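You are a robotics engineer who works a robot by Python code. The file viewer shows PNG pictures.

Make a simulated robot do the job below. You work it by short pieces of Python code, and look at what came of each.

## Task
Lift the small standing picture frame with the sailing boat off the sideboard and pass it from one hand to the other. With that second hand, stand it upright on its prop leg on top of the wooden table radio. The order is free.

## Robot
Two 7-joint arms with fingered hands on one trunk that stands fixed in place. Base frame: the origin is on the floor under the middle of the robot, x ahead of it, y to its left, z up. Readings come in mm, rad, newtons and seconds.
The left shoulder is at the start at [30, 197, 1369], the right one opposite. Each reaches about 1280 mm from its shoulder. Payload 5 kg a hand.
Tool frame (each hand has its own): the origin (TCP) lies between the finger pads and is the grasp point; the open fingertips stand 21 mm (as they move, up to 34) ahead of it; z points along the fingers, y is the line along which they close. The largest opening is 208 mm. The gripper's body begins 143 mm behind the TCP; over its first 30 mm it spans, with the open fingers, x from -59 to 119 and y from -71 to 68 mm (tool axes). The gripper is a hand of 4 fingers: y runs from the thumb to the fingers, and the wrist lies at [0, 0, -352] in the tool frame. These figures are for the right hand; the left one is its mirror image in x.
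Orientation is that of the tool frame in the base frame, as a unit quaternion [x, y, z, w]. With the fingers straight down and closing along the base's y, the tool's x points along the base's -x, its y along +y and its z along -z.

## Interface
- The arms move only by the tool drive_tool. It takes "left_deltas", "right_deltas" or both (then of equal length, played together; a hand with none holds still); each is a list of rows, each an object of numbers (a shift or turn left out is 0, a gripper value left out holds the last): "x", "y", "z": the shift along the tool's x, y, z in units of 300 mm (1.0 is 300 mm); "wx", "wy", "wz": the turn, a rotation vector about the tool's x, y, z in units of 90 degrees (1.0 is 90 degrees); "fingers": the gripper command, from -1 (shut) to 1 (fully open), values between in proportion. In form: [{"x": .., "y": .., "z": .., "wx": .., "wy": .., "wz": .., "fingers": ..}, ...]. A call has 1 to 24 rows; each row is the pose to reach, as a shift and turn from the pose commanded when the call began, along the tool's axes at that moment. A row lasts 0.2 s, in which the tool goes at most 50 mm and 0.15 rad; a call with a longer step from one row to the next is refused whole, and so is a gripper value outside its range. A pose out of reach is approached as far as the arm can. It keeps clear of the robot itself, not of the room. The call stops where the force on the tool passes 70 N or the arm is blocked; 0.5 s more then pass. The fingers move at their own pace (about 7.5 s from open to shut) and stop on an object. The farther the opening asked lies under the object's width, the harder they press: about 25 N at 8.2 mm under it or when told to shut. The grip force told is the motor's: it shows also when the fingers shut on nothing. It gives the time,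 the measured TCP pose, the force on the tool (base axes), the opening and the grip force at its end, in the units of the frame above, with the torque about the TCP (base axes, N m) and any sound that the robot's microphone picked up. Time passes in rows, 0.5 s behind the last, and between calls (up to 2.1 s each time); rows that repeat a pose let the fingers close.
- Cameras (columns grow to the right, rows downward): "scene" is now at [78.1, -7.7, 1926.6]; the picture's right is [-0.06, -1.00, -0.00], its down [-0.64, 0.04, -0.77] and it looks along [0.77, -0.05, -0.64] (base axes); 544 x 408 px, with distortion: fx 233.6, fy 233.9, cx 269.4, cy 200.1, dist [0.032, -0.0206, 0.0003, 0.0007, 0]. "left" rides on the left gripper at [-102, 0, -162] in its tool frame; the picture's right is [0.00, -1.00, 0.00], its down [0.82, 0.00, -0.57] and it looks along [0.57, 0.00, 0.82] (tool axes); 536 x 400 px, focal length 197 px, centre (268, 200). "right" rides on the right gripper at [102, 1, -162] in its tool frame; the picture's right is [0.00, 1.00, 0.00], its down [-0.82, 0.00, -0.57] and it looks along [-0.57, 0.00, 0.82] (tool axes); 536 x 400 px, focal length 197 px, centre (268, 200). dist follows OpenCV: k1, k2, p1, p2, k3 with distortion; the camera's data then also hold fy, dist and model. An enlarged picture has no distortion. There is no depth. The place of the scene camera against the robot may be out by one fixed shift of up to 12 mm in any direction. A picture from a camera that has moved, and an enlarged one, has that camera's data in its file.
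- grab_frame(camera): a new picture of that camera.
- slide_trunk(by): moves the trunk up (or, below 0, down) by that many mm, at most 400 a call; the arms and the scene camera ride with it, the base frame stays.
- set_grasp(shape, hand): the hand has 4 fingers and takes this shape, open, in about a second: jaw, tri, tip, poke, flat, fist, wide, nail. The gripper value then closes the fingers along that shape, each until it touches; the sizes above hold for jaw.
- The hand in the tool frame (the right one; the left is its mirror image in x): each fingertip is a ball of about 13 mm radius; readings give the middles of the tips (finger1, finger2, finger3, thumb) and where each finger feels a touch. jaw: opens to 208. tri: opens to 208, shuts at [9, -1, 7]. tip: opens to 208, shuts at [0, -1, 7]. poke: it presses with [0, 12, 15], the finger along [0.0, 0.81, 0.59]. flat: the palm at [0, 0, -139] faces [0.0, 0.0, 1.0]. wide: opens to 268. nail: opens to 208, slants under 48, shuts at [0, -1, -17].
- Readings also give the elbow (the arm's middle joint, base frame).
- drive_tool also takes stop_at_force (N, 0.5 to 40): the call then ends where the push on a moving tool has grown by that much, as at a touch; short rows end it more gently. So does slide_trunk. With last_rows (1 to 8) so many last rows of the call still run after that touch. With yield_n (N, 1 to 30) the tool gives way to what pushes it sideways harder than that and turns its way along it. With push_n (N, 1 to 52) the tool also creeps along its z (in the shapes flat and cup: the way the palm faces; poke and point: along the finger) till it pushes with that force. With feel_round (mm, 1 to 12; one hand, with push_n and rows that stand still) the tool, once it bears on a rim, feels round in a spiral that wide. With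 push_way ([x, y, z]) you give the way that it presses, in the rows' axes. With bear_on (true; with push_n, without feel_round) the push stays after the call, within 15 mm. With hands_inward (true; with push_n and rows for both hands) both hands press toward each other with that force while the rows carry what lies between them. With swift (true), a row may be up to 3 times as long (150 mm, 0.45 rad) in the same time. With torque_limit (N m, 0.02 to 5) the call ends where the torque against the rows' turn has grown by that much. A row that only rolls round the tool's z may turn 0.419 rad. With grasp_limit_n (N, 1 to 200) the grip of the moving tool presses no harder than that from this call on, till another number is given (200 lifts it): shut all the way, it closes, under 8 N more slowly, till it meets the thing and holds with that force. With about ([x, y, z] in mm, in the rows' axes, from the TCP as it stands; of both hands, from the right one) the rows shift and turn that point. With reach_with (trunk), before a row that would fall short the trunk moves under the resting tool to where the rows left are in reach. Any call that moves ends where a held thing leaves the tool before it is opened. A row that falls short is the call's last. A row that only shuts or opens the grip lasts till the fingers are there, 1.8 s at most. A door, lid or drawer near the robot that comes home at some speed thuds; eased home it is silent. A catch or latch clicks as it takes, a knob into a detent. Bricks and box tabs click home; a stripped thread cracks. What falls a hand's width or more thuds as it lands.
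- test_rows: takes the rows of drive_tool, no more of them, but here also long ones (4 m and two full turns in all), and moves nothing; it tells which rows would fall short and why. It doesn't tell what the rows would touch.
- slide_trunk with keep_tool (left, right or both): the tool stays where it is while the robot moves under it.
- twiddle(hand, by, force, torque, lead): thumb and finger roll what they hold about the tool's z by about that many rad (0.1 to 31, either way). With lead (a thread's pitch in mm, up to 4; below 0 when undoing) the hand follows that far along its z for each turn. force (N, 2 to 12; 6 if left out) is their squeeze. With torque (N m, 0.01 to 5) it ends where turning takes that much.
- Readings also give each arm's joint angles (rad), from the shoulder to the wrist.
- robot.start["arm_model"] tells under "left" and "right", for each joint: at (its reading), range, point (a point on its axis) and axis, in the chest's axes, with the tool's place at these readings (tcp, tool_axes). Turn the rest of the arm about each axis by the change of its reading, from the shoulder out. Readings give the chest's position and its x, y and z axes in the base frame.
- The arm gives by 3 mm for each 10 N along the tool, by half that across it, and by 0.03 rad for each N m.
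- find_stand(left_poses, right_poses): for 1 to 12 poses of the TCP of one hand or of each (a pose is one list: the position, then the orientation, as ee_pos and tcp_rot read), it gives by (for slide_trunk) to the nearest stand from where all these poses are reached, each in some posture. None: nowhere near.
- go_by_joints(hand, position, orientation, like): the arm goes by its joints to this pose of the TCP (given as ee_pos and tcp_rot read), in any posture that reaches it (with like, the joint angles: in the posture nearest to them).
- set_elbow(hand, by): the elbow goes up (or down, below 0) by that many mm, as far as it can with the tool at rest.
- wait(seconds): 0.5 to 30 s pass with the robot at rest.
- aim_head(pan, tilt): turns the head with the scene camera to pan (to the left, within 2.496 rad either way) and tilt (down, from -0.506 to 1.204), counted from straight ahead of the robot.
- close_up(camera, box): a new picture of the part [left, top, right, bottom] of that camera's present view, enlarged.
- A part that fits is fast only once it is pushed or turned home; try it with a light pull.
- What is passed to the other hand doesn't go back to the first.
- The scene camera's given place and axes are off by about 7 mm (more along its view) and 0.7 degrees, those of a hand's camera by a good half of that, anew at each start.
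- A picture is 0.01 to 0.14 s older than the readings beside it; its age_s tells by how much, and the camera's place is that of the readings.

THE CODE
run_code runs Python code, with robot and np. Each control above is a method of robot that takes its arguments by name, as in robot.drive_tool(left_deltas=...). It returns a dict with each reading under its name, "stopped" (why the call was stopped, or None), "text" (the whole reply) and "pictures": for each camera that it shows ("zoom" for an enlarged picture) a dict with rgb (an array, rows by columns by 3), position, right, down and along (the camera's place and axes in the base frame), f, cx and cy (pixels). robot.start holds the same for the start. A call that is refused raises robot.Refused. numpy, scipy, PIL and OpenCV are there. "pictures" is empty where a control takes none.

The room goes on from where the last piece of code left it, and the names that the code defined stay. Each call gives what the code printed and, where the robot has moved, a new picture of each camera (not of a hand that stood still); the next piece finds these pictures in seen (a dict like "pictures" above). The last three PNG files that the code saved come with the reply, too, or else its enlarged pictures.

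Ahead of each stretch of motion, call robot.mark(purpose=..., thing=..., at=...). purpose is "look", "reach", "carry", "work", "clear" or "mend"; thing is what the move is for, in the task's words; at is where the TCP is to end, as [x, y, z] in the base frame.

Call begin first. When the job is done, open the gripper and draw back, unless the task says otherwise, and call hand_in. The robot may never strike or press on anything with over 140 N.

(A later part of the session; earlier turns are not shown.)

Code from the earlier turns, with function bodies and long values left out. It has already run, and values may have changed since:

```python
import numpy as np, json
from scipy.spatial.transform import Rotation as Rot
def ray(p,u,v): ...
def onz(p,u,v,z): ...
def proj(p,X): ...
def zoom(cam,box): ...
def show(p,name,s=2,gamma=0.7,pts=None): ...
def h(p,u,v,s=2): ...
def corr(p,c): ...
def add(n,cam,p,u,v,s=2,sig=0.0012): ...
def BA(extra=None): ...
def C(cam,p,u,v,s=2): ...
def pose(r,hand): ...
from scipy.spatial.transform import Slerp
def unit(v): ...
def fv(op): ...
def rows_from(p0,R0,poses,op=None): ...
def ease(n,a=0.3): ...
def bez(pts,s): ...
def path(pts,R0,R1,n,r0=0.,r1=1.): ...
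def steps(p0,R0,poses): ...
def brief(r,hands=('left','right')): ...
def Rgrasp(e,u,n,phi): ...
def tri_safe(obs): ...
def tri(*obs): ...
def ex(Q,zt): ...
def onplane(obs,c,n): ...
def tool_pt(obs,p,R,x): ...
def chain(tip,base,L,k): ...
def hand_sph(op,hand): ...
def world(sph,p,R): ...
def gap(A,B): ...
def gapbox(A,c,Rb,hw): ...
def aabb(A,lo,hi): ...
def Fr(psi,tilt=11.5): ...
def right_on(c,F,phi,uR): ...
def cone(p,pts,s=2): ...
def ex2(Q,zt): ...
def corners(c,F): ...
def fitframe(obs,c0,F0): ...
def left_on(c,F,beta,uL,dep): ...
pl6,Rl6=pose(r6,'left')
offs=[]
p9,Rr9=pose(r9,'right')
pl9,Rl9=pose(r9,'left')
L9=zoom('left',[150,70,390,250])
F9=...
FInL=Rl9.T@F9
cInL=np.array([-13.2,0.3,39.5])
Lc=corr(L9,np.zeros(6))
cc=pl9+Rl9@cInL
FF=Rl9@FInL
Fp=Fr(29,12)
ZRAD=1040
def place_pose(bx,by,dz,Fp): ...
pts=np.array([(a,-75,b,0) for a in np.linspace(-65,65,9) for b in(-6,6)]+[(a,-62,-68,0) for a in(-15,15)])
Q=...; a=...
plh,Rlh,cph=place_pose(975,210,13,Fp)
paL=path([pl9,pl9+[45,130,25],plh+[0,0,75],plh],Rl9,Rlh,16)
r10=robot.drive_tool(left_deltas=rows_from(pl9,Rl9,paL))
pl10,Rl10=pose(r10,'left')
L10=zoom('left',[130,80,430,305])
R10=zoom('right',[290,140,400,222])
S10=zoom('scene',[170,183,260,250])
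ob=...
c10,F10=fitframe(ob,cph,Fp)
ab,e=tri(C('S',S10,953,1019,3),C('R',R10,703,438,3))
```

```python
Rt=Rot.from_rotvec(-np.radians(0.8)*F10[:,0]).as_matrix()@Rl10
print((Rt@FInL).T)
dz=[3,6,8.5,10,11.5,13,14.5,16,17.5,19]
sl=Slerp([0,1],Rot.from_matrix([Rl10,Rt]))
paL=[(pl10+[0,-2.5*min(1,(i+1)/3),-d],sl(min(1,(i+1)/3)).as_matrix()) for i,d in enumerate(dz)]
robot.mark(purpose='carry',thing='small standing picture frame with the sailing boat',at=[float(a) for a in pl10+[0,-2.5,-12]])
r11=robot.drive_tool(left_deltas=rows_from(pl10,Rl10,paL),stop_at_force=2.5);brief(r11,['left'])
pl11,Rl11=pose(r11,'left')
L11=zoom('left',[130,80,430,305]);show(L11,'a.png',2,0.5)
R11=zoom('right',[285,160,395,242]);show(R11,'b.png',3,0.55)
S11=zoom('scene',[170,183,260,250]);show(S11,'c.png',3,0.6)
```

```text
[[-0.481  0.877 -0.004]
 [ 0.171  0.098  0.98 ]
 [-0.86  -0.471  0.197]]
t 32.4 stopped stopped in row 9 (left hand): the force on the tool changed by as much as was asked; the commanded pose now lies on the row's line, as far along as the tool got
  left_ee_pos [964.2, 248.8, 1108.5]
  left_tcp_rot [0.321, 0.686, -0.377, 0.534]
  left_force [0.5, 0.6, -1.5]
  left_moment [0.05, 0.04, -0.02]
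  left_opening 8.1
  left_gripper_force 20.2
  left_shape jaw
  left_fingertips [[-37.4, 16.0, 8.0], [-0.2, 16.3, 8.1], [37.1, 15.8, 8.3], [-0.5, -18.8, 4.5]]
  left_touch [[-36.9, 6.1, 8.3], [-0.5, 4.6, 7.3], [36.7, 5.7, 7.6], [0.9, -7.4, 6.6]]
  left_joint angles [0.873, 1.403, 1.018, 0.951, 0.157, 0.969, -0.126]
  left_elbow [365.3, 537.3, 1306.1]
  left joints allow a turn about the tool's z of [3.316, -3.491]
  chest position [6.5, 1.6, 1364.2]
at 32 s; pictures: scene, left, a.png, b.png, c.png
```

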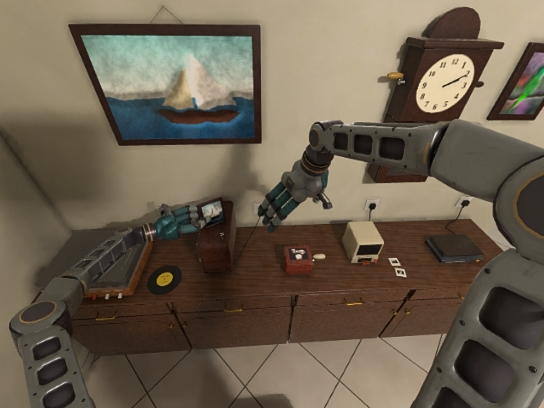

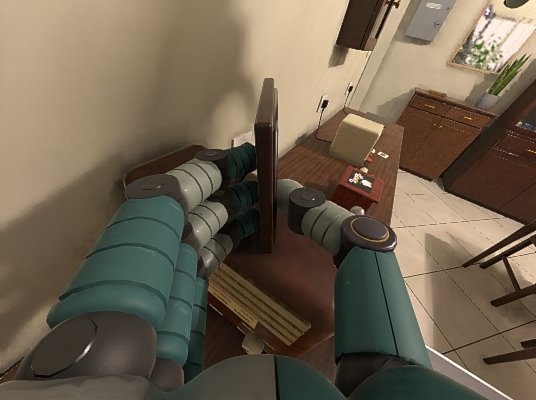

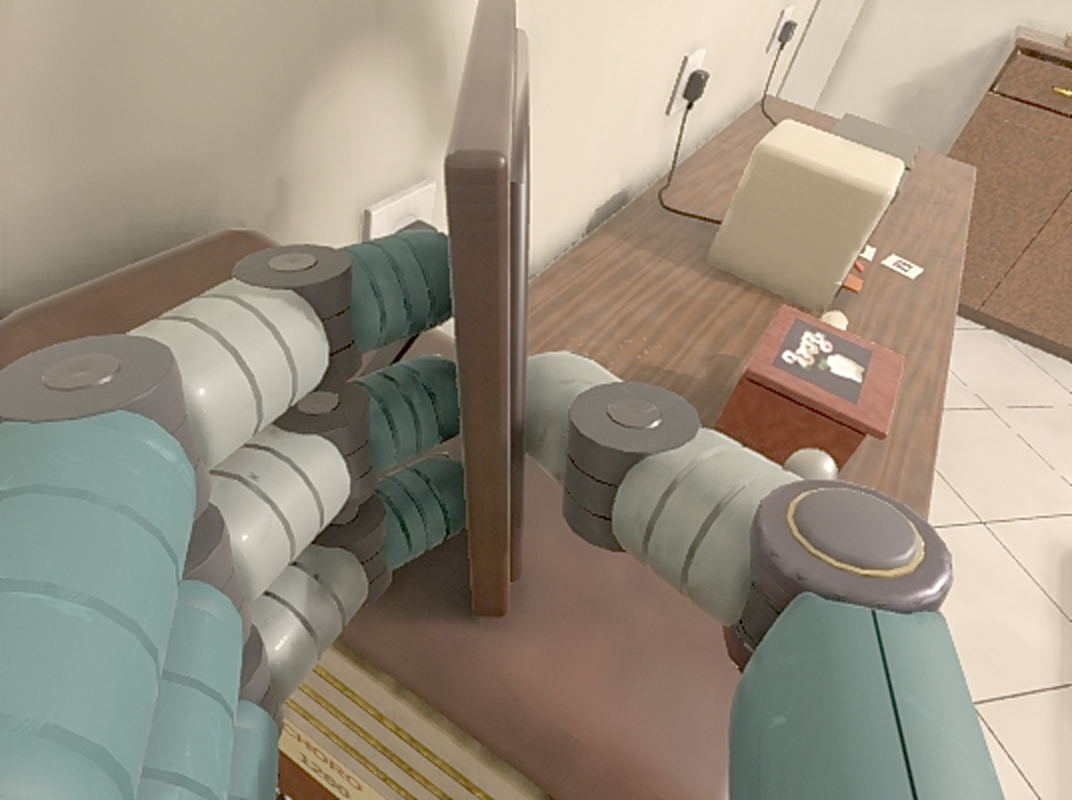

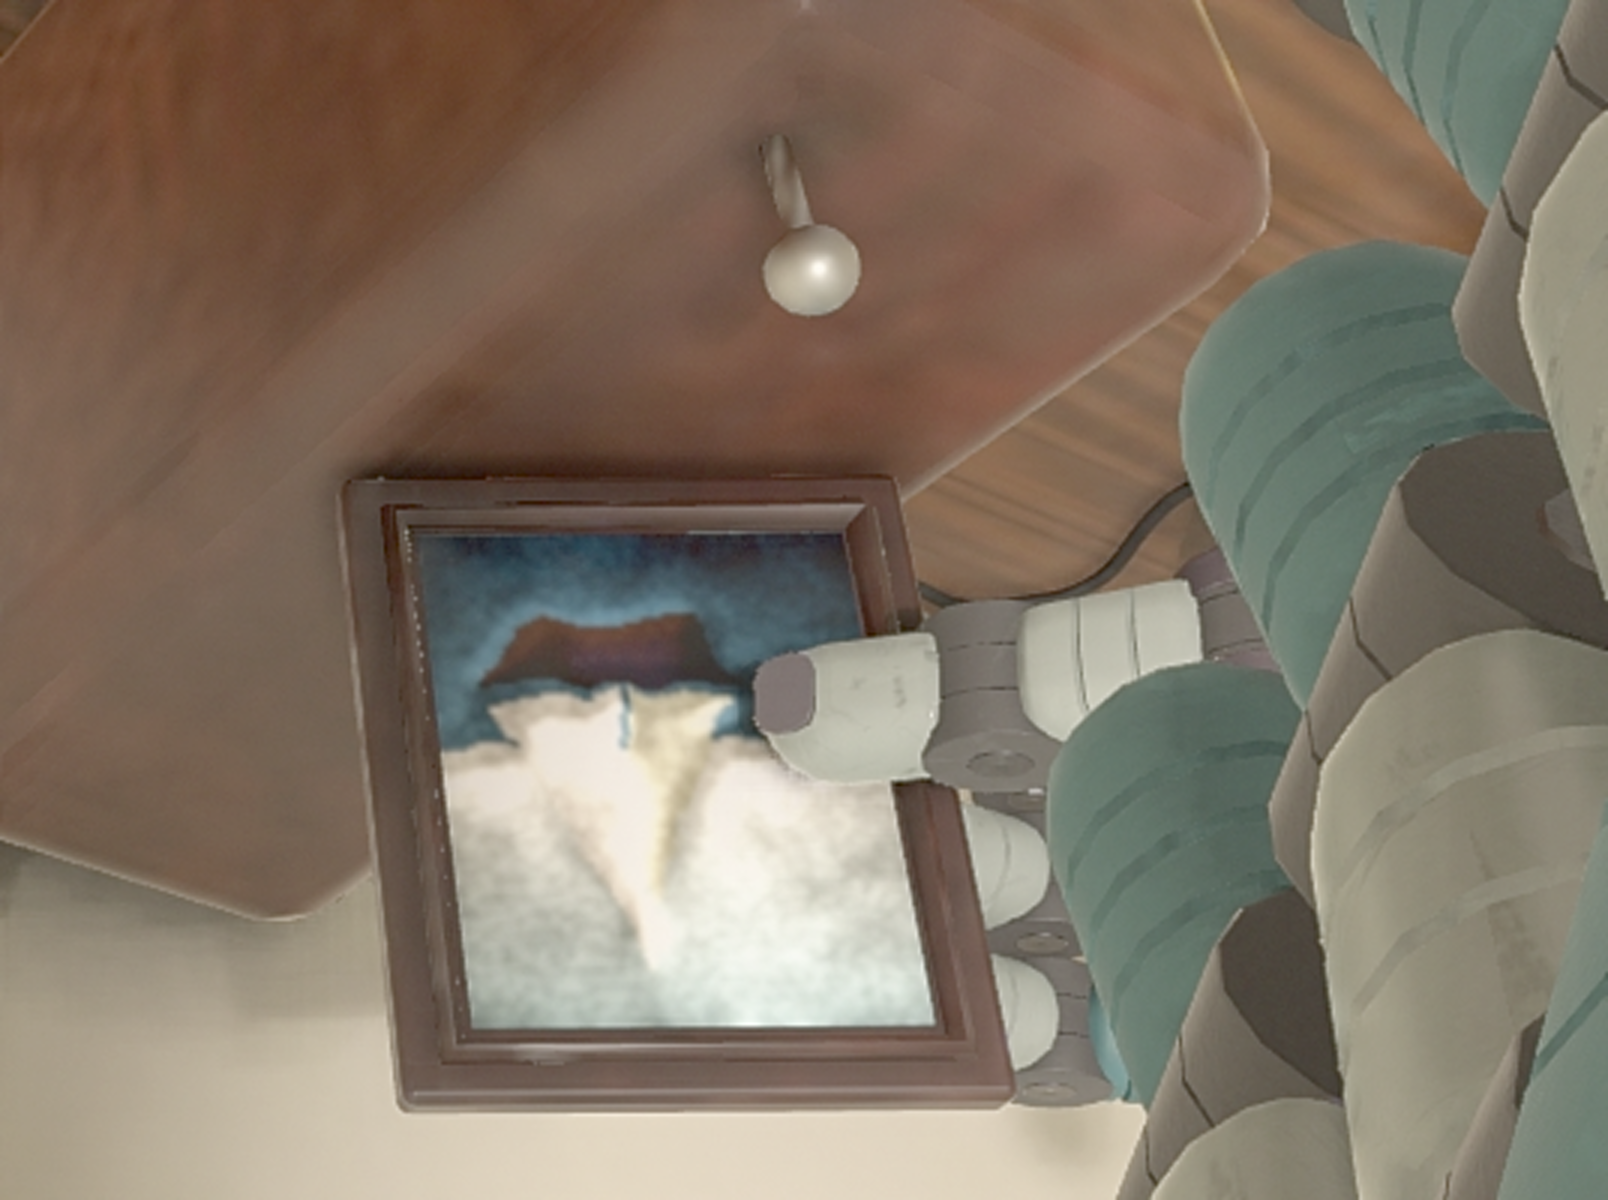

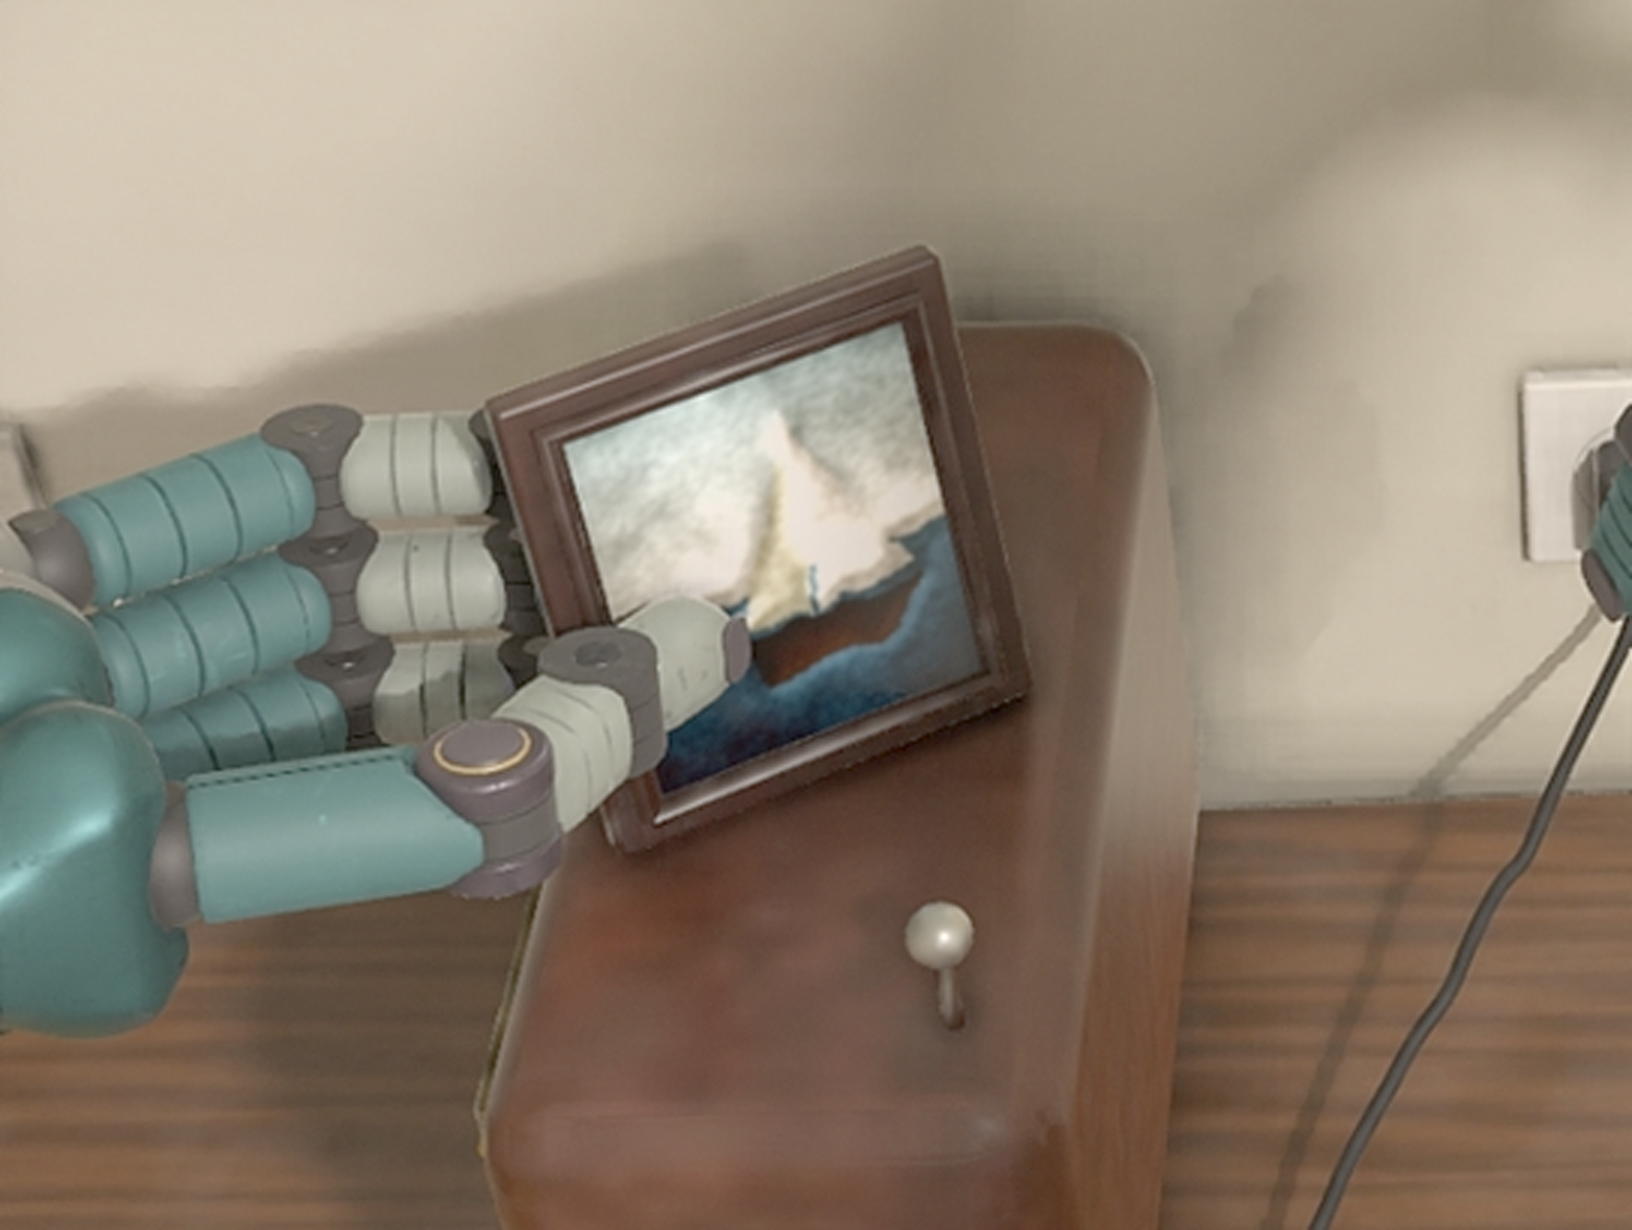

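```python
ob=[(i,C('S',S11,*uv,3)) for i,uv in enumerate([(980,671),(665,794),(901,322),(564,443)])]+[(i,C('R',R11,*uv,3)) for i,uv in enumerate([(419,535),(842,534),(472,1027),(935,1025)])]
c11,F11=fitframe(ob,cph,Fp);print(c11,F11.T,np.degrees(np.arcsin(F11[2,2])))
print('support',np.array([c11+F11@a for a in [(-65,-75,-5),(65,-75,-5),(-15,-62,-68),(15,-62,-68)]]))
pend=pl11-135*Rl11[:,2]+[0,0,35]
paL=[(pl11,Rl11)]+path([pl11,pl11-85*Rl11[:,2],pend],Rl11,Rl11,9)
cc=pl11+Rl11@cInL;FF=Rl11@FInL
print([(round(aabb(world(hand_sph(48,'left'),*a),(830,133,800),(1175,290,1040))),round(gapbox(world(hand_sph(48,'left'),*a),cc+2*FF[:,2],FF,np.array([65,75,9])))) for a in paL])
print(robot.test_rows(left_deltas=rows_from(pl11,Rl11,paL))['text'])
```

```text
rms mrad 1.0667206895207286
[ 987.65   215.779 1111.783] [[-0.481  0.877  0.002]
 [ 0.172  0.092  0.981]
 [-0.86  -0.472  0.195]] 11.250702541544939
support [[1010.289  154.272 1037.088]
 [ 947.774  268.254 1037.41 ]
 [1042.645  229.043 1037.67 ]
 [1028.218  255.347 1037.745]]
[(9, 14), (10, 14), (15, 14), (21, 14), (33, 22), (49, 36), (67, 52), (85, 69), (100, 81), (105, 85)]
every row is in reach
left fingertips at the last pose, as now bent (base frame): [[922.0, 364.0, 1195.0], [914.0, 365.0, 1159.0], [904.0, 366.0, 1123.0], [883.0, 350.0, 1165.0]]
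at 32 s; pictures: scene
```

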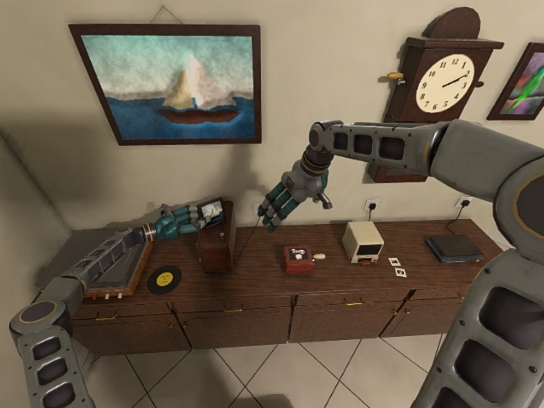

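```python
robot.mark(purpose='clear',thing='small standing picture frame with the sailing boat',at=[float(a) for a in pend])
r12=robot.drive_tool(left_deltas=[{'fingers':fv(45)}]);brief(r12,['left'])
L12=zoom('left',[150,70,410,265]);show(L12,'a.png',2,0.5)
S12=zoom('scene',[170,183,260,250]);show(S12,'c.png',2,0.6)
```

```text
t 34.0 stopped None
  left_ee_pos [962.2, 247.4, 1107.2]
  left_tcp_rot [0.321, 0.685, -0.378, 0.534]
  left_force [0.5, -0.1, 0.0]
  left_mean force [-0.02, 0.18, -0.03]
  left_moment [-0.03, 0.02, -0.03]
  left_opening 43.2
  left_gripper_force 0.1
  left_shape jaw
  left_fingertips [[-37.6, 34.2, 10.1], [-0.3, 35.0, 9.3], [37.2, 34.5, 9.3], [-0.5, -37.1, 6.2]]
  left_joint angles [0.874, 1.405, 1.019, 0.955, 0.159, 0.967, -0.129]
  left_elbow [364.9, 533.0, 1301.9]
  left joints allow a turn about the tool's z of [3.316, -3.491]
  chest position [6.3, 1.6, 1364.2]
at 34 s; pictures: scene, left, a.png, c.png
```

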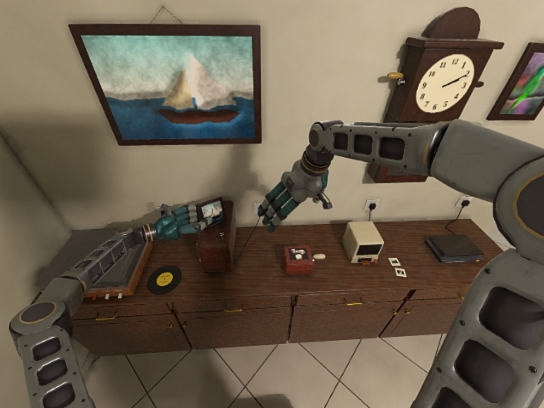

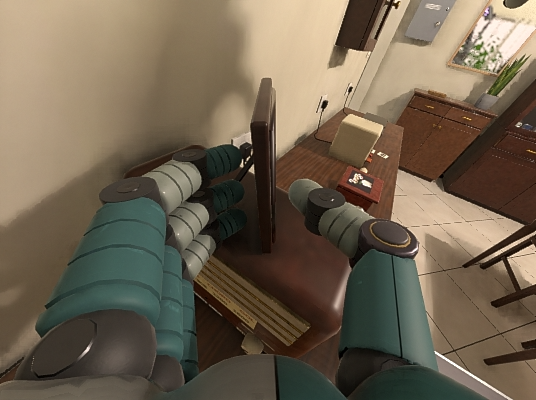

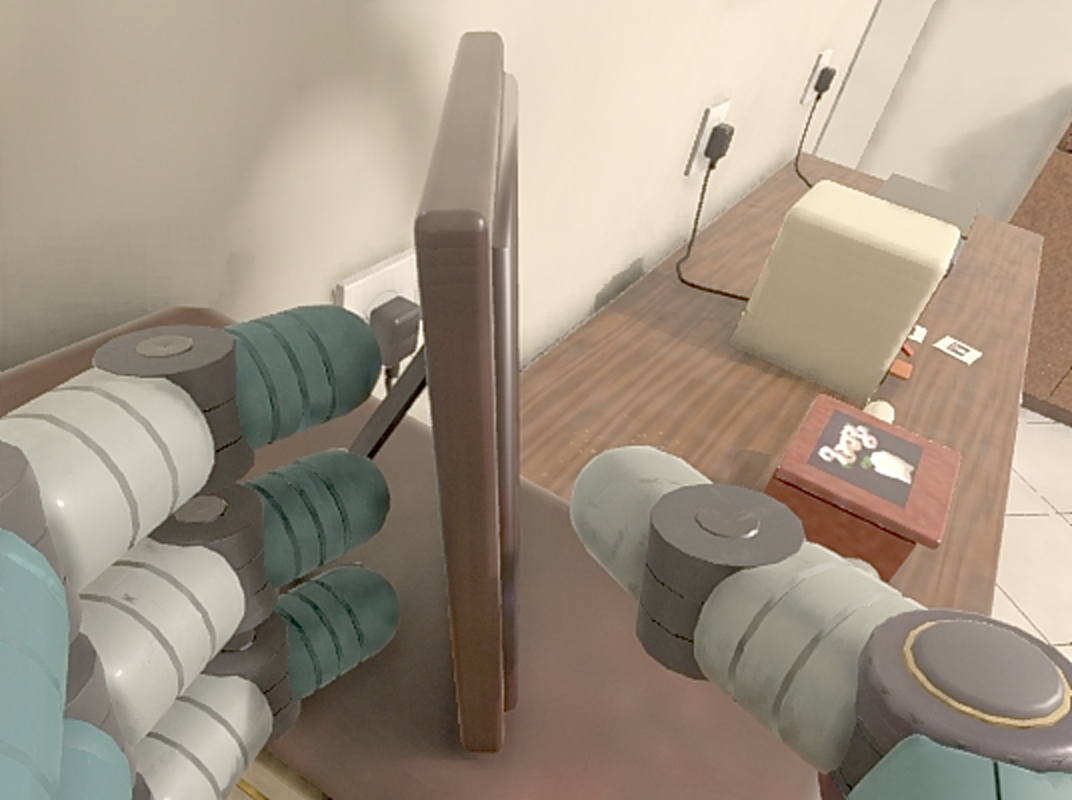

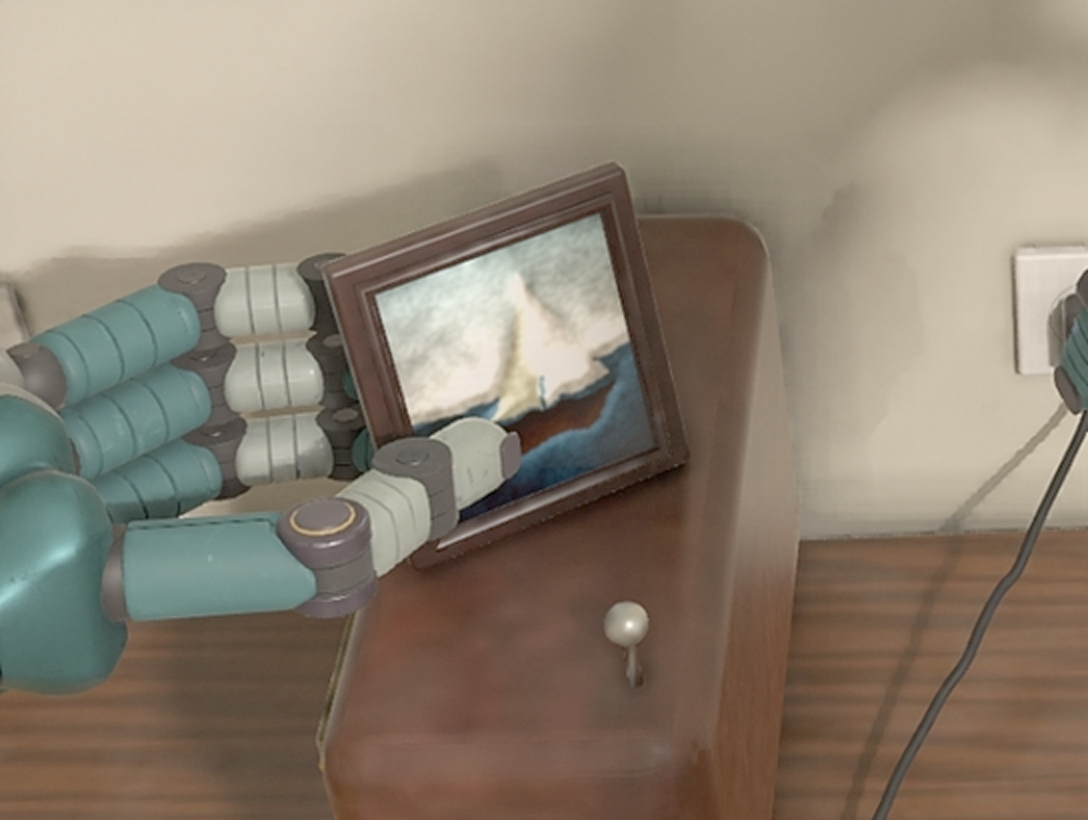

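```python
pl12,Rl12=pose(r12,'left')
pend=pl12-165*Rl12[:,2]+[-20,0,45]
paL=path([pl12,pl12-110*Rl12[:,2]+1.5*Rl12[:,1],pend],Rl12,Rl12,11)
cc=pl12+Rl12@cInL;FF=Rl12@FInL
print([(round(aabb(world(hand_sph(45,'left'),*a),(830,133,800),(1175,290,1040))),round(gapbox(world(hand_sph(45,'left'),*a),cc,FF,np.array([65,75,10])))) for a in paL])
rows=rows_from(pl12,Rl12,paL,[45]*4+[130]*7)
t=robot.test_rows(left_deltas=rows)['text'];print(t)
if t.startswith('every row'):
    robot.mark(purpose='clear',thing='small standing picture frame with the sailing boat',at=[float(a) for a in pend])
    r13=robot.drive_tool(left_deltas=rows);brief(r13,['left'])
    L13=zoom('left',[180,85,360,220]);show(L13,'a.png',2,0.5)
    R13=zoom('right',[285,160,395,242]);show(R13,'b.png',2,0.55)
    S13=zoom('scene',[130,150,430,375]);show(S13,'c.png',2,0.6)
```

```text
[(9, 11), (12, 10), (18, 9), (29, 18), (45, 35), (62, 53), (80, 72), (98, 91), (115, 108), (127, 120), (131, 124)]
every row is in reach
left fingertips at the last pose, as now bent (base frame): [[904.0, 398.0, 1206.0], [896.0, 400.0, 1170.0], [887.0, 401.0, 1133.0], [833.0, 366.0, 1183.0]]
t 37.3 stopped None
  left_ee_pos [862.5, 389.0, 1178.2]
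  left_tcp_rot [0.322, 0.684, -0.379, 0.533]
  left_force [-0.7, 0.0, 0.3]
  left_moment [0.0, -0.01, 0.0]
  left_opening 128.9
  left_gripper_force 0.2
  left_shape jaw
  left_fingertips [[-37.1, 78.5, 8.7], [0.1, 78.4, 9.0], [36.9, 76.8, 7.8], [-0.4, -81.2, 5.9]]
  left_joint angles [1.103, 1.225, 1.035, 1.089, 0.204, 1.121, -0.115]
  left_elbow [272.5, 612.8, 1364.8]
  left joints allow a turn about the tool's z of [3.316, -3.491]
  chest position [4.7, 1.5, 1362.8]
at 37 s; pictures: scene, left, a.png, b.png, c.png
```

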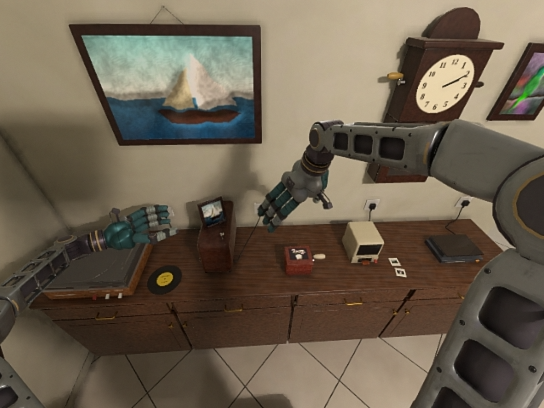

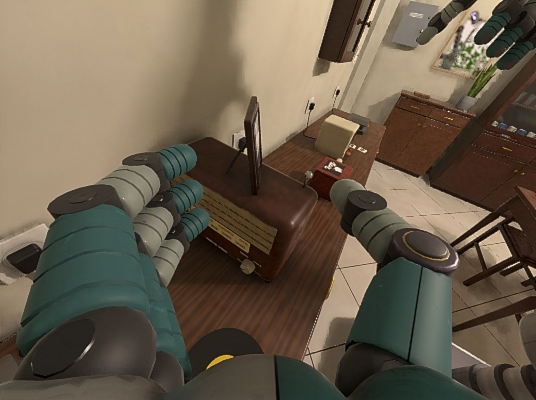

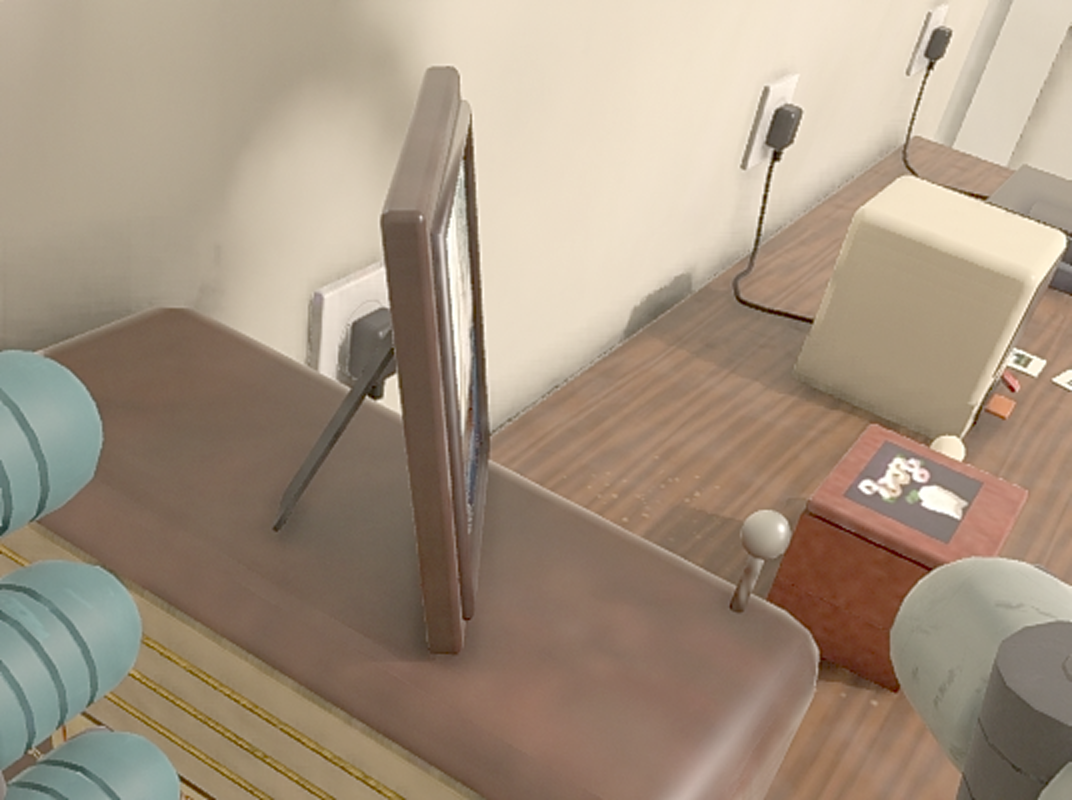

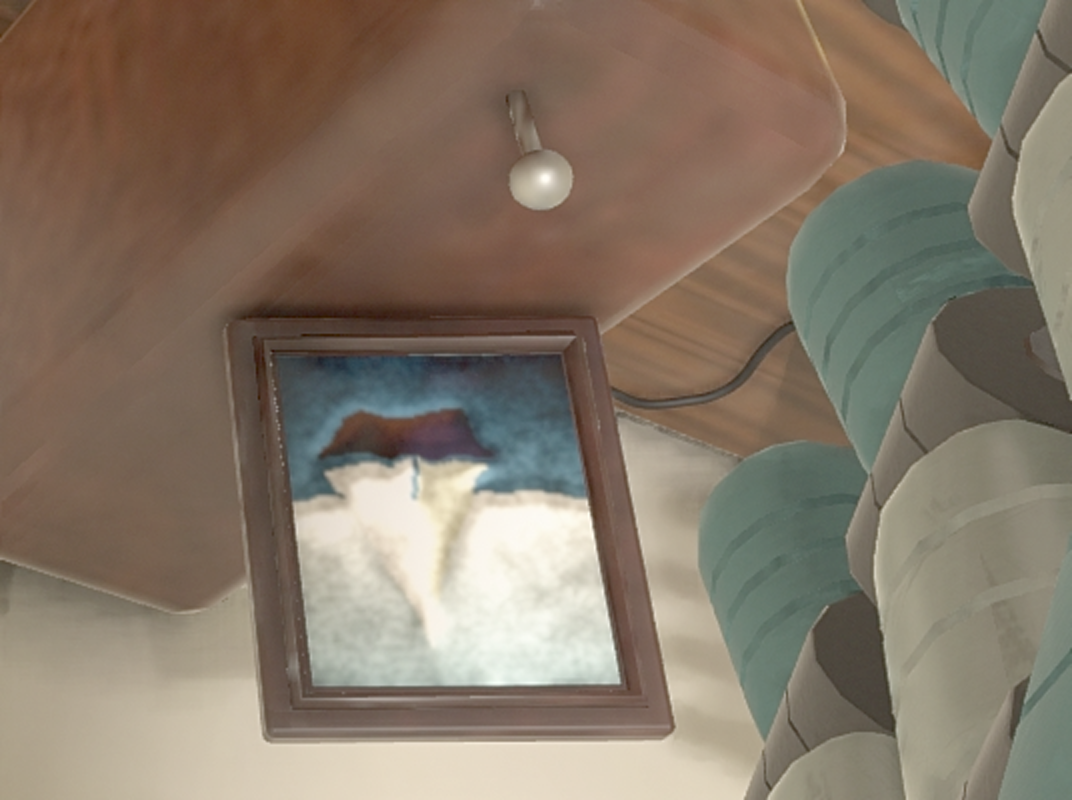

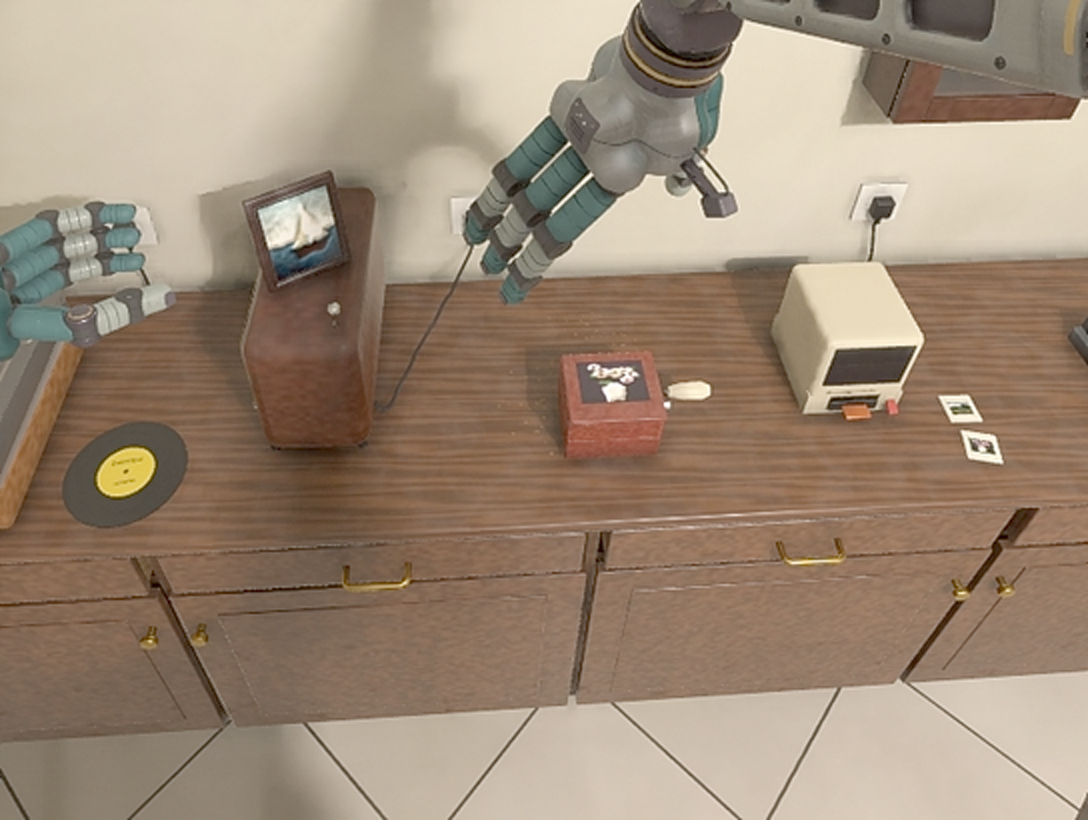

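Request:
hand_in()

```text
Handed in.
```

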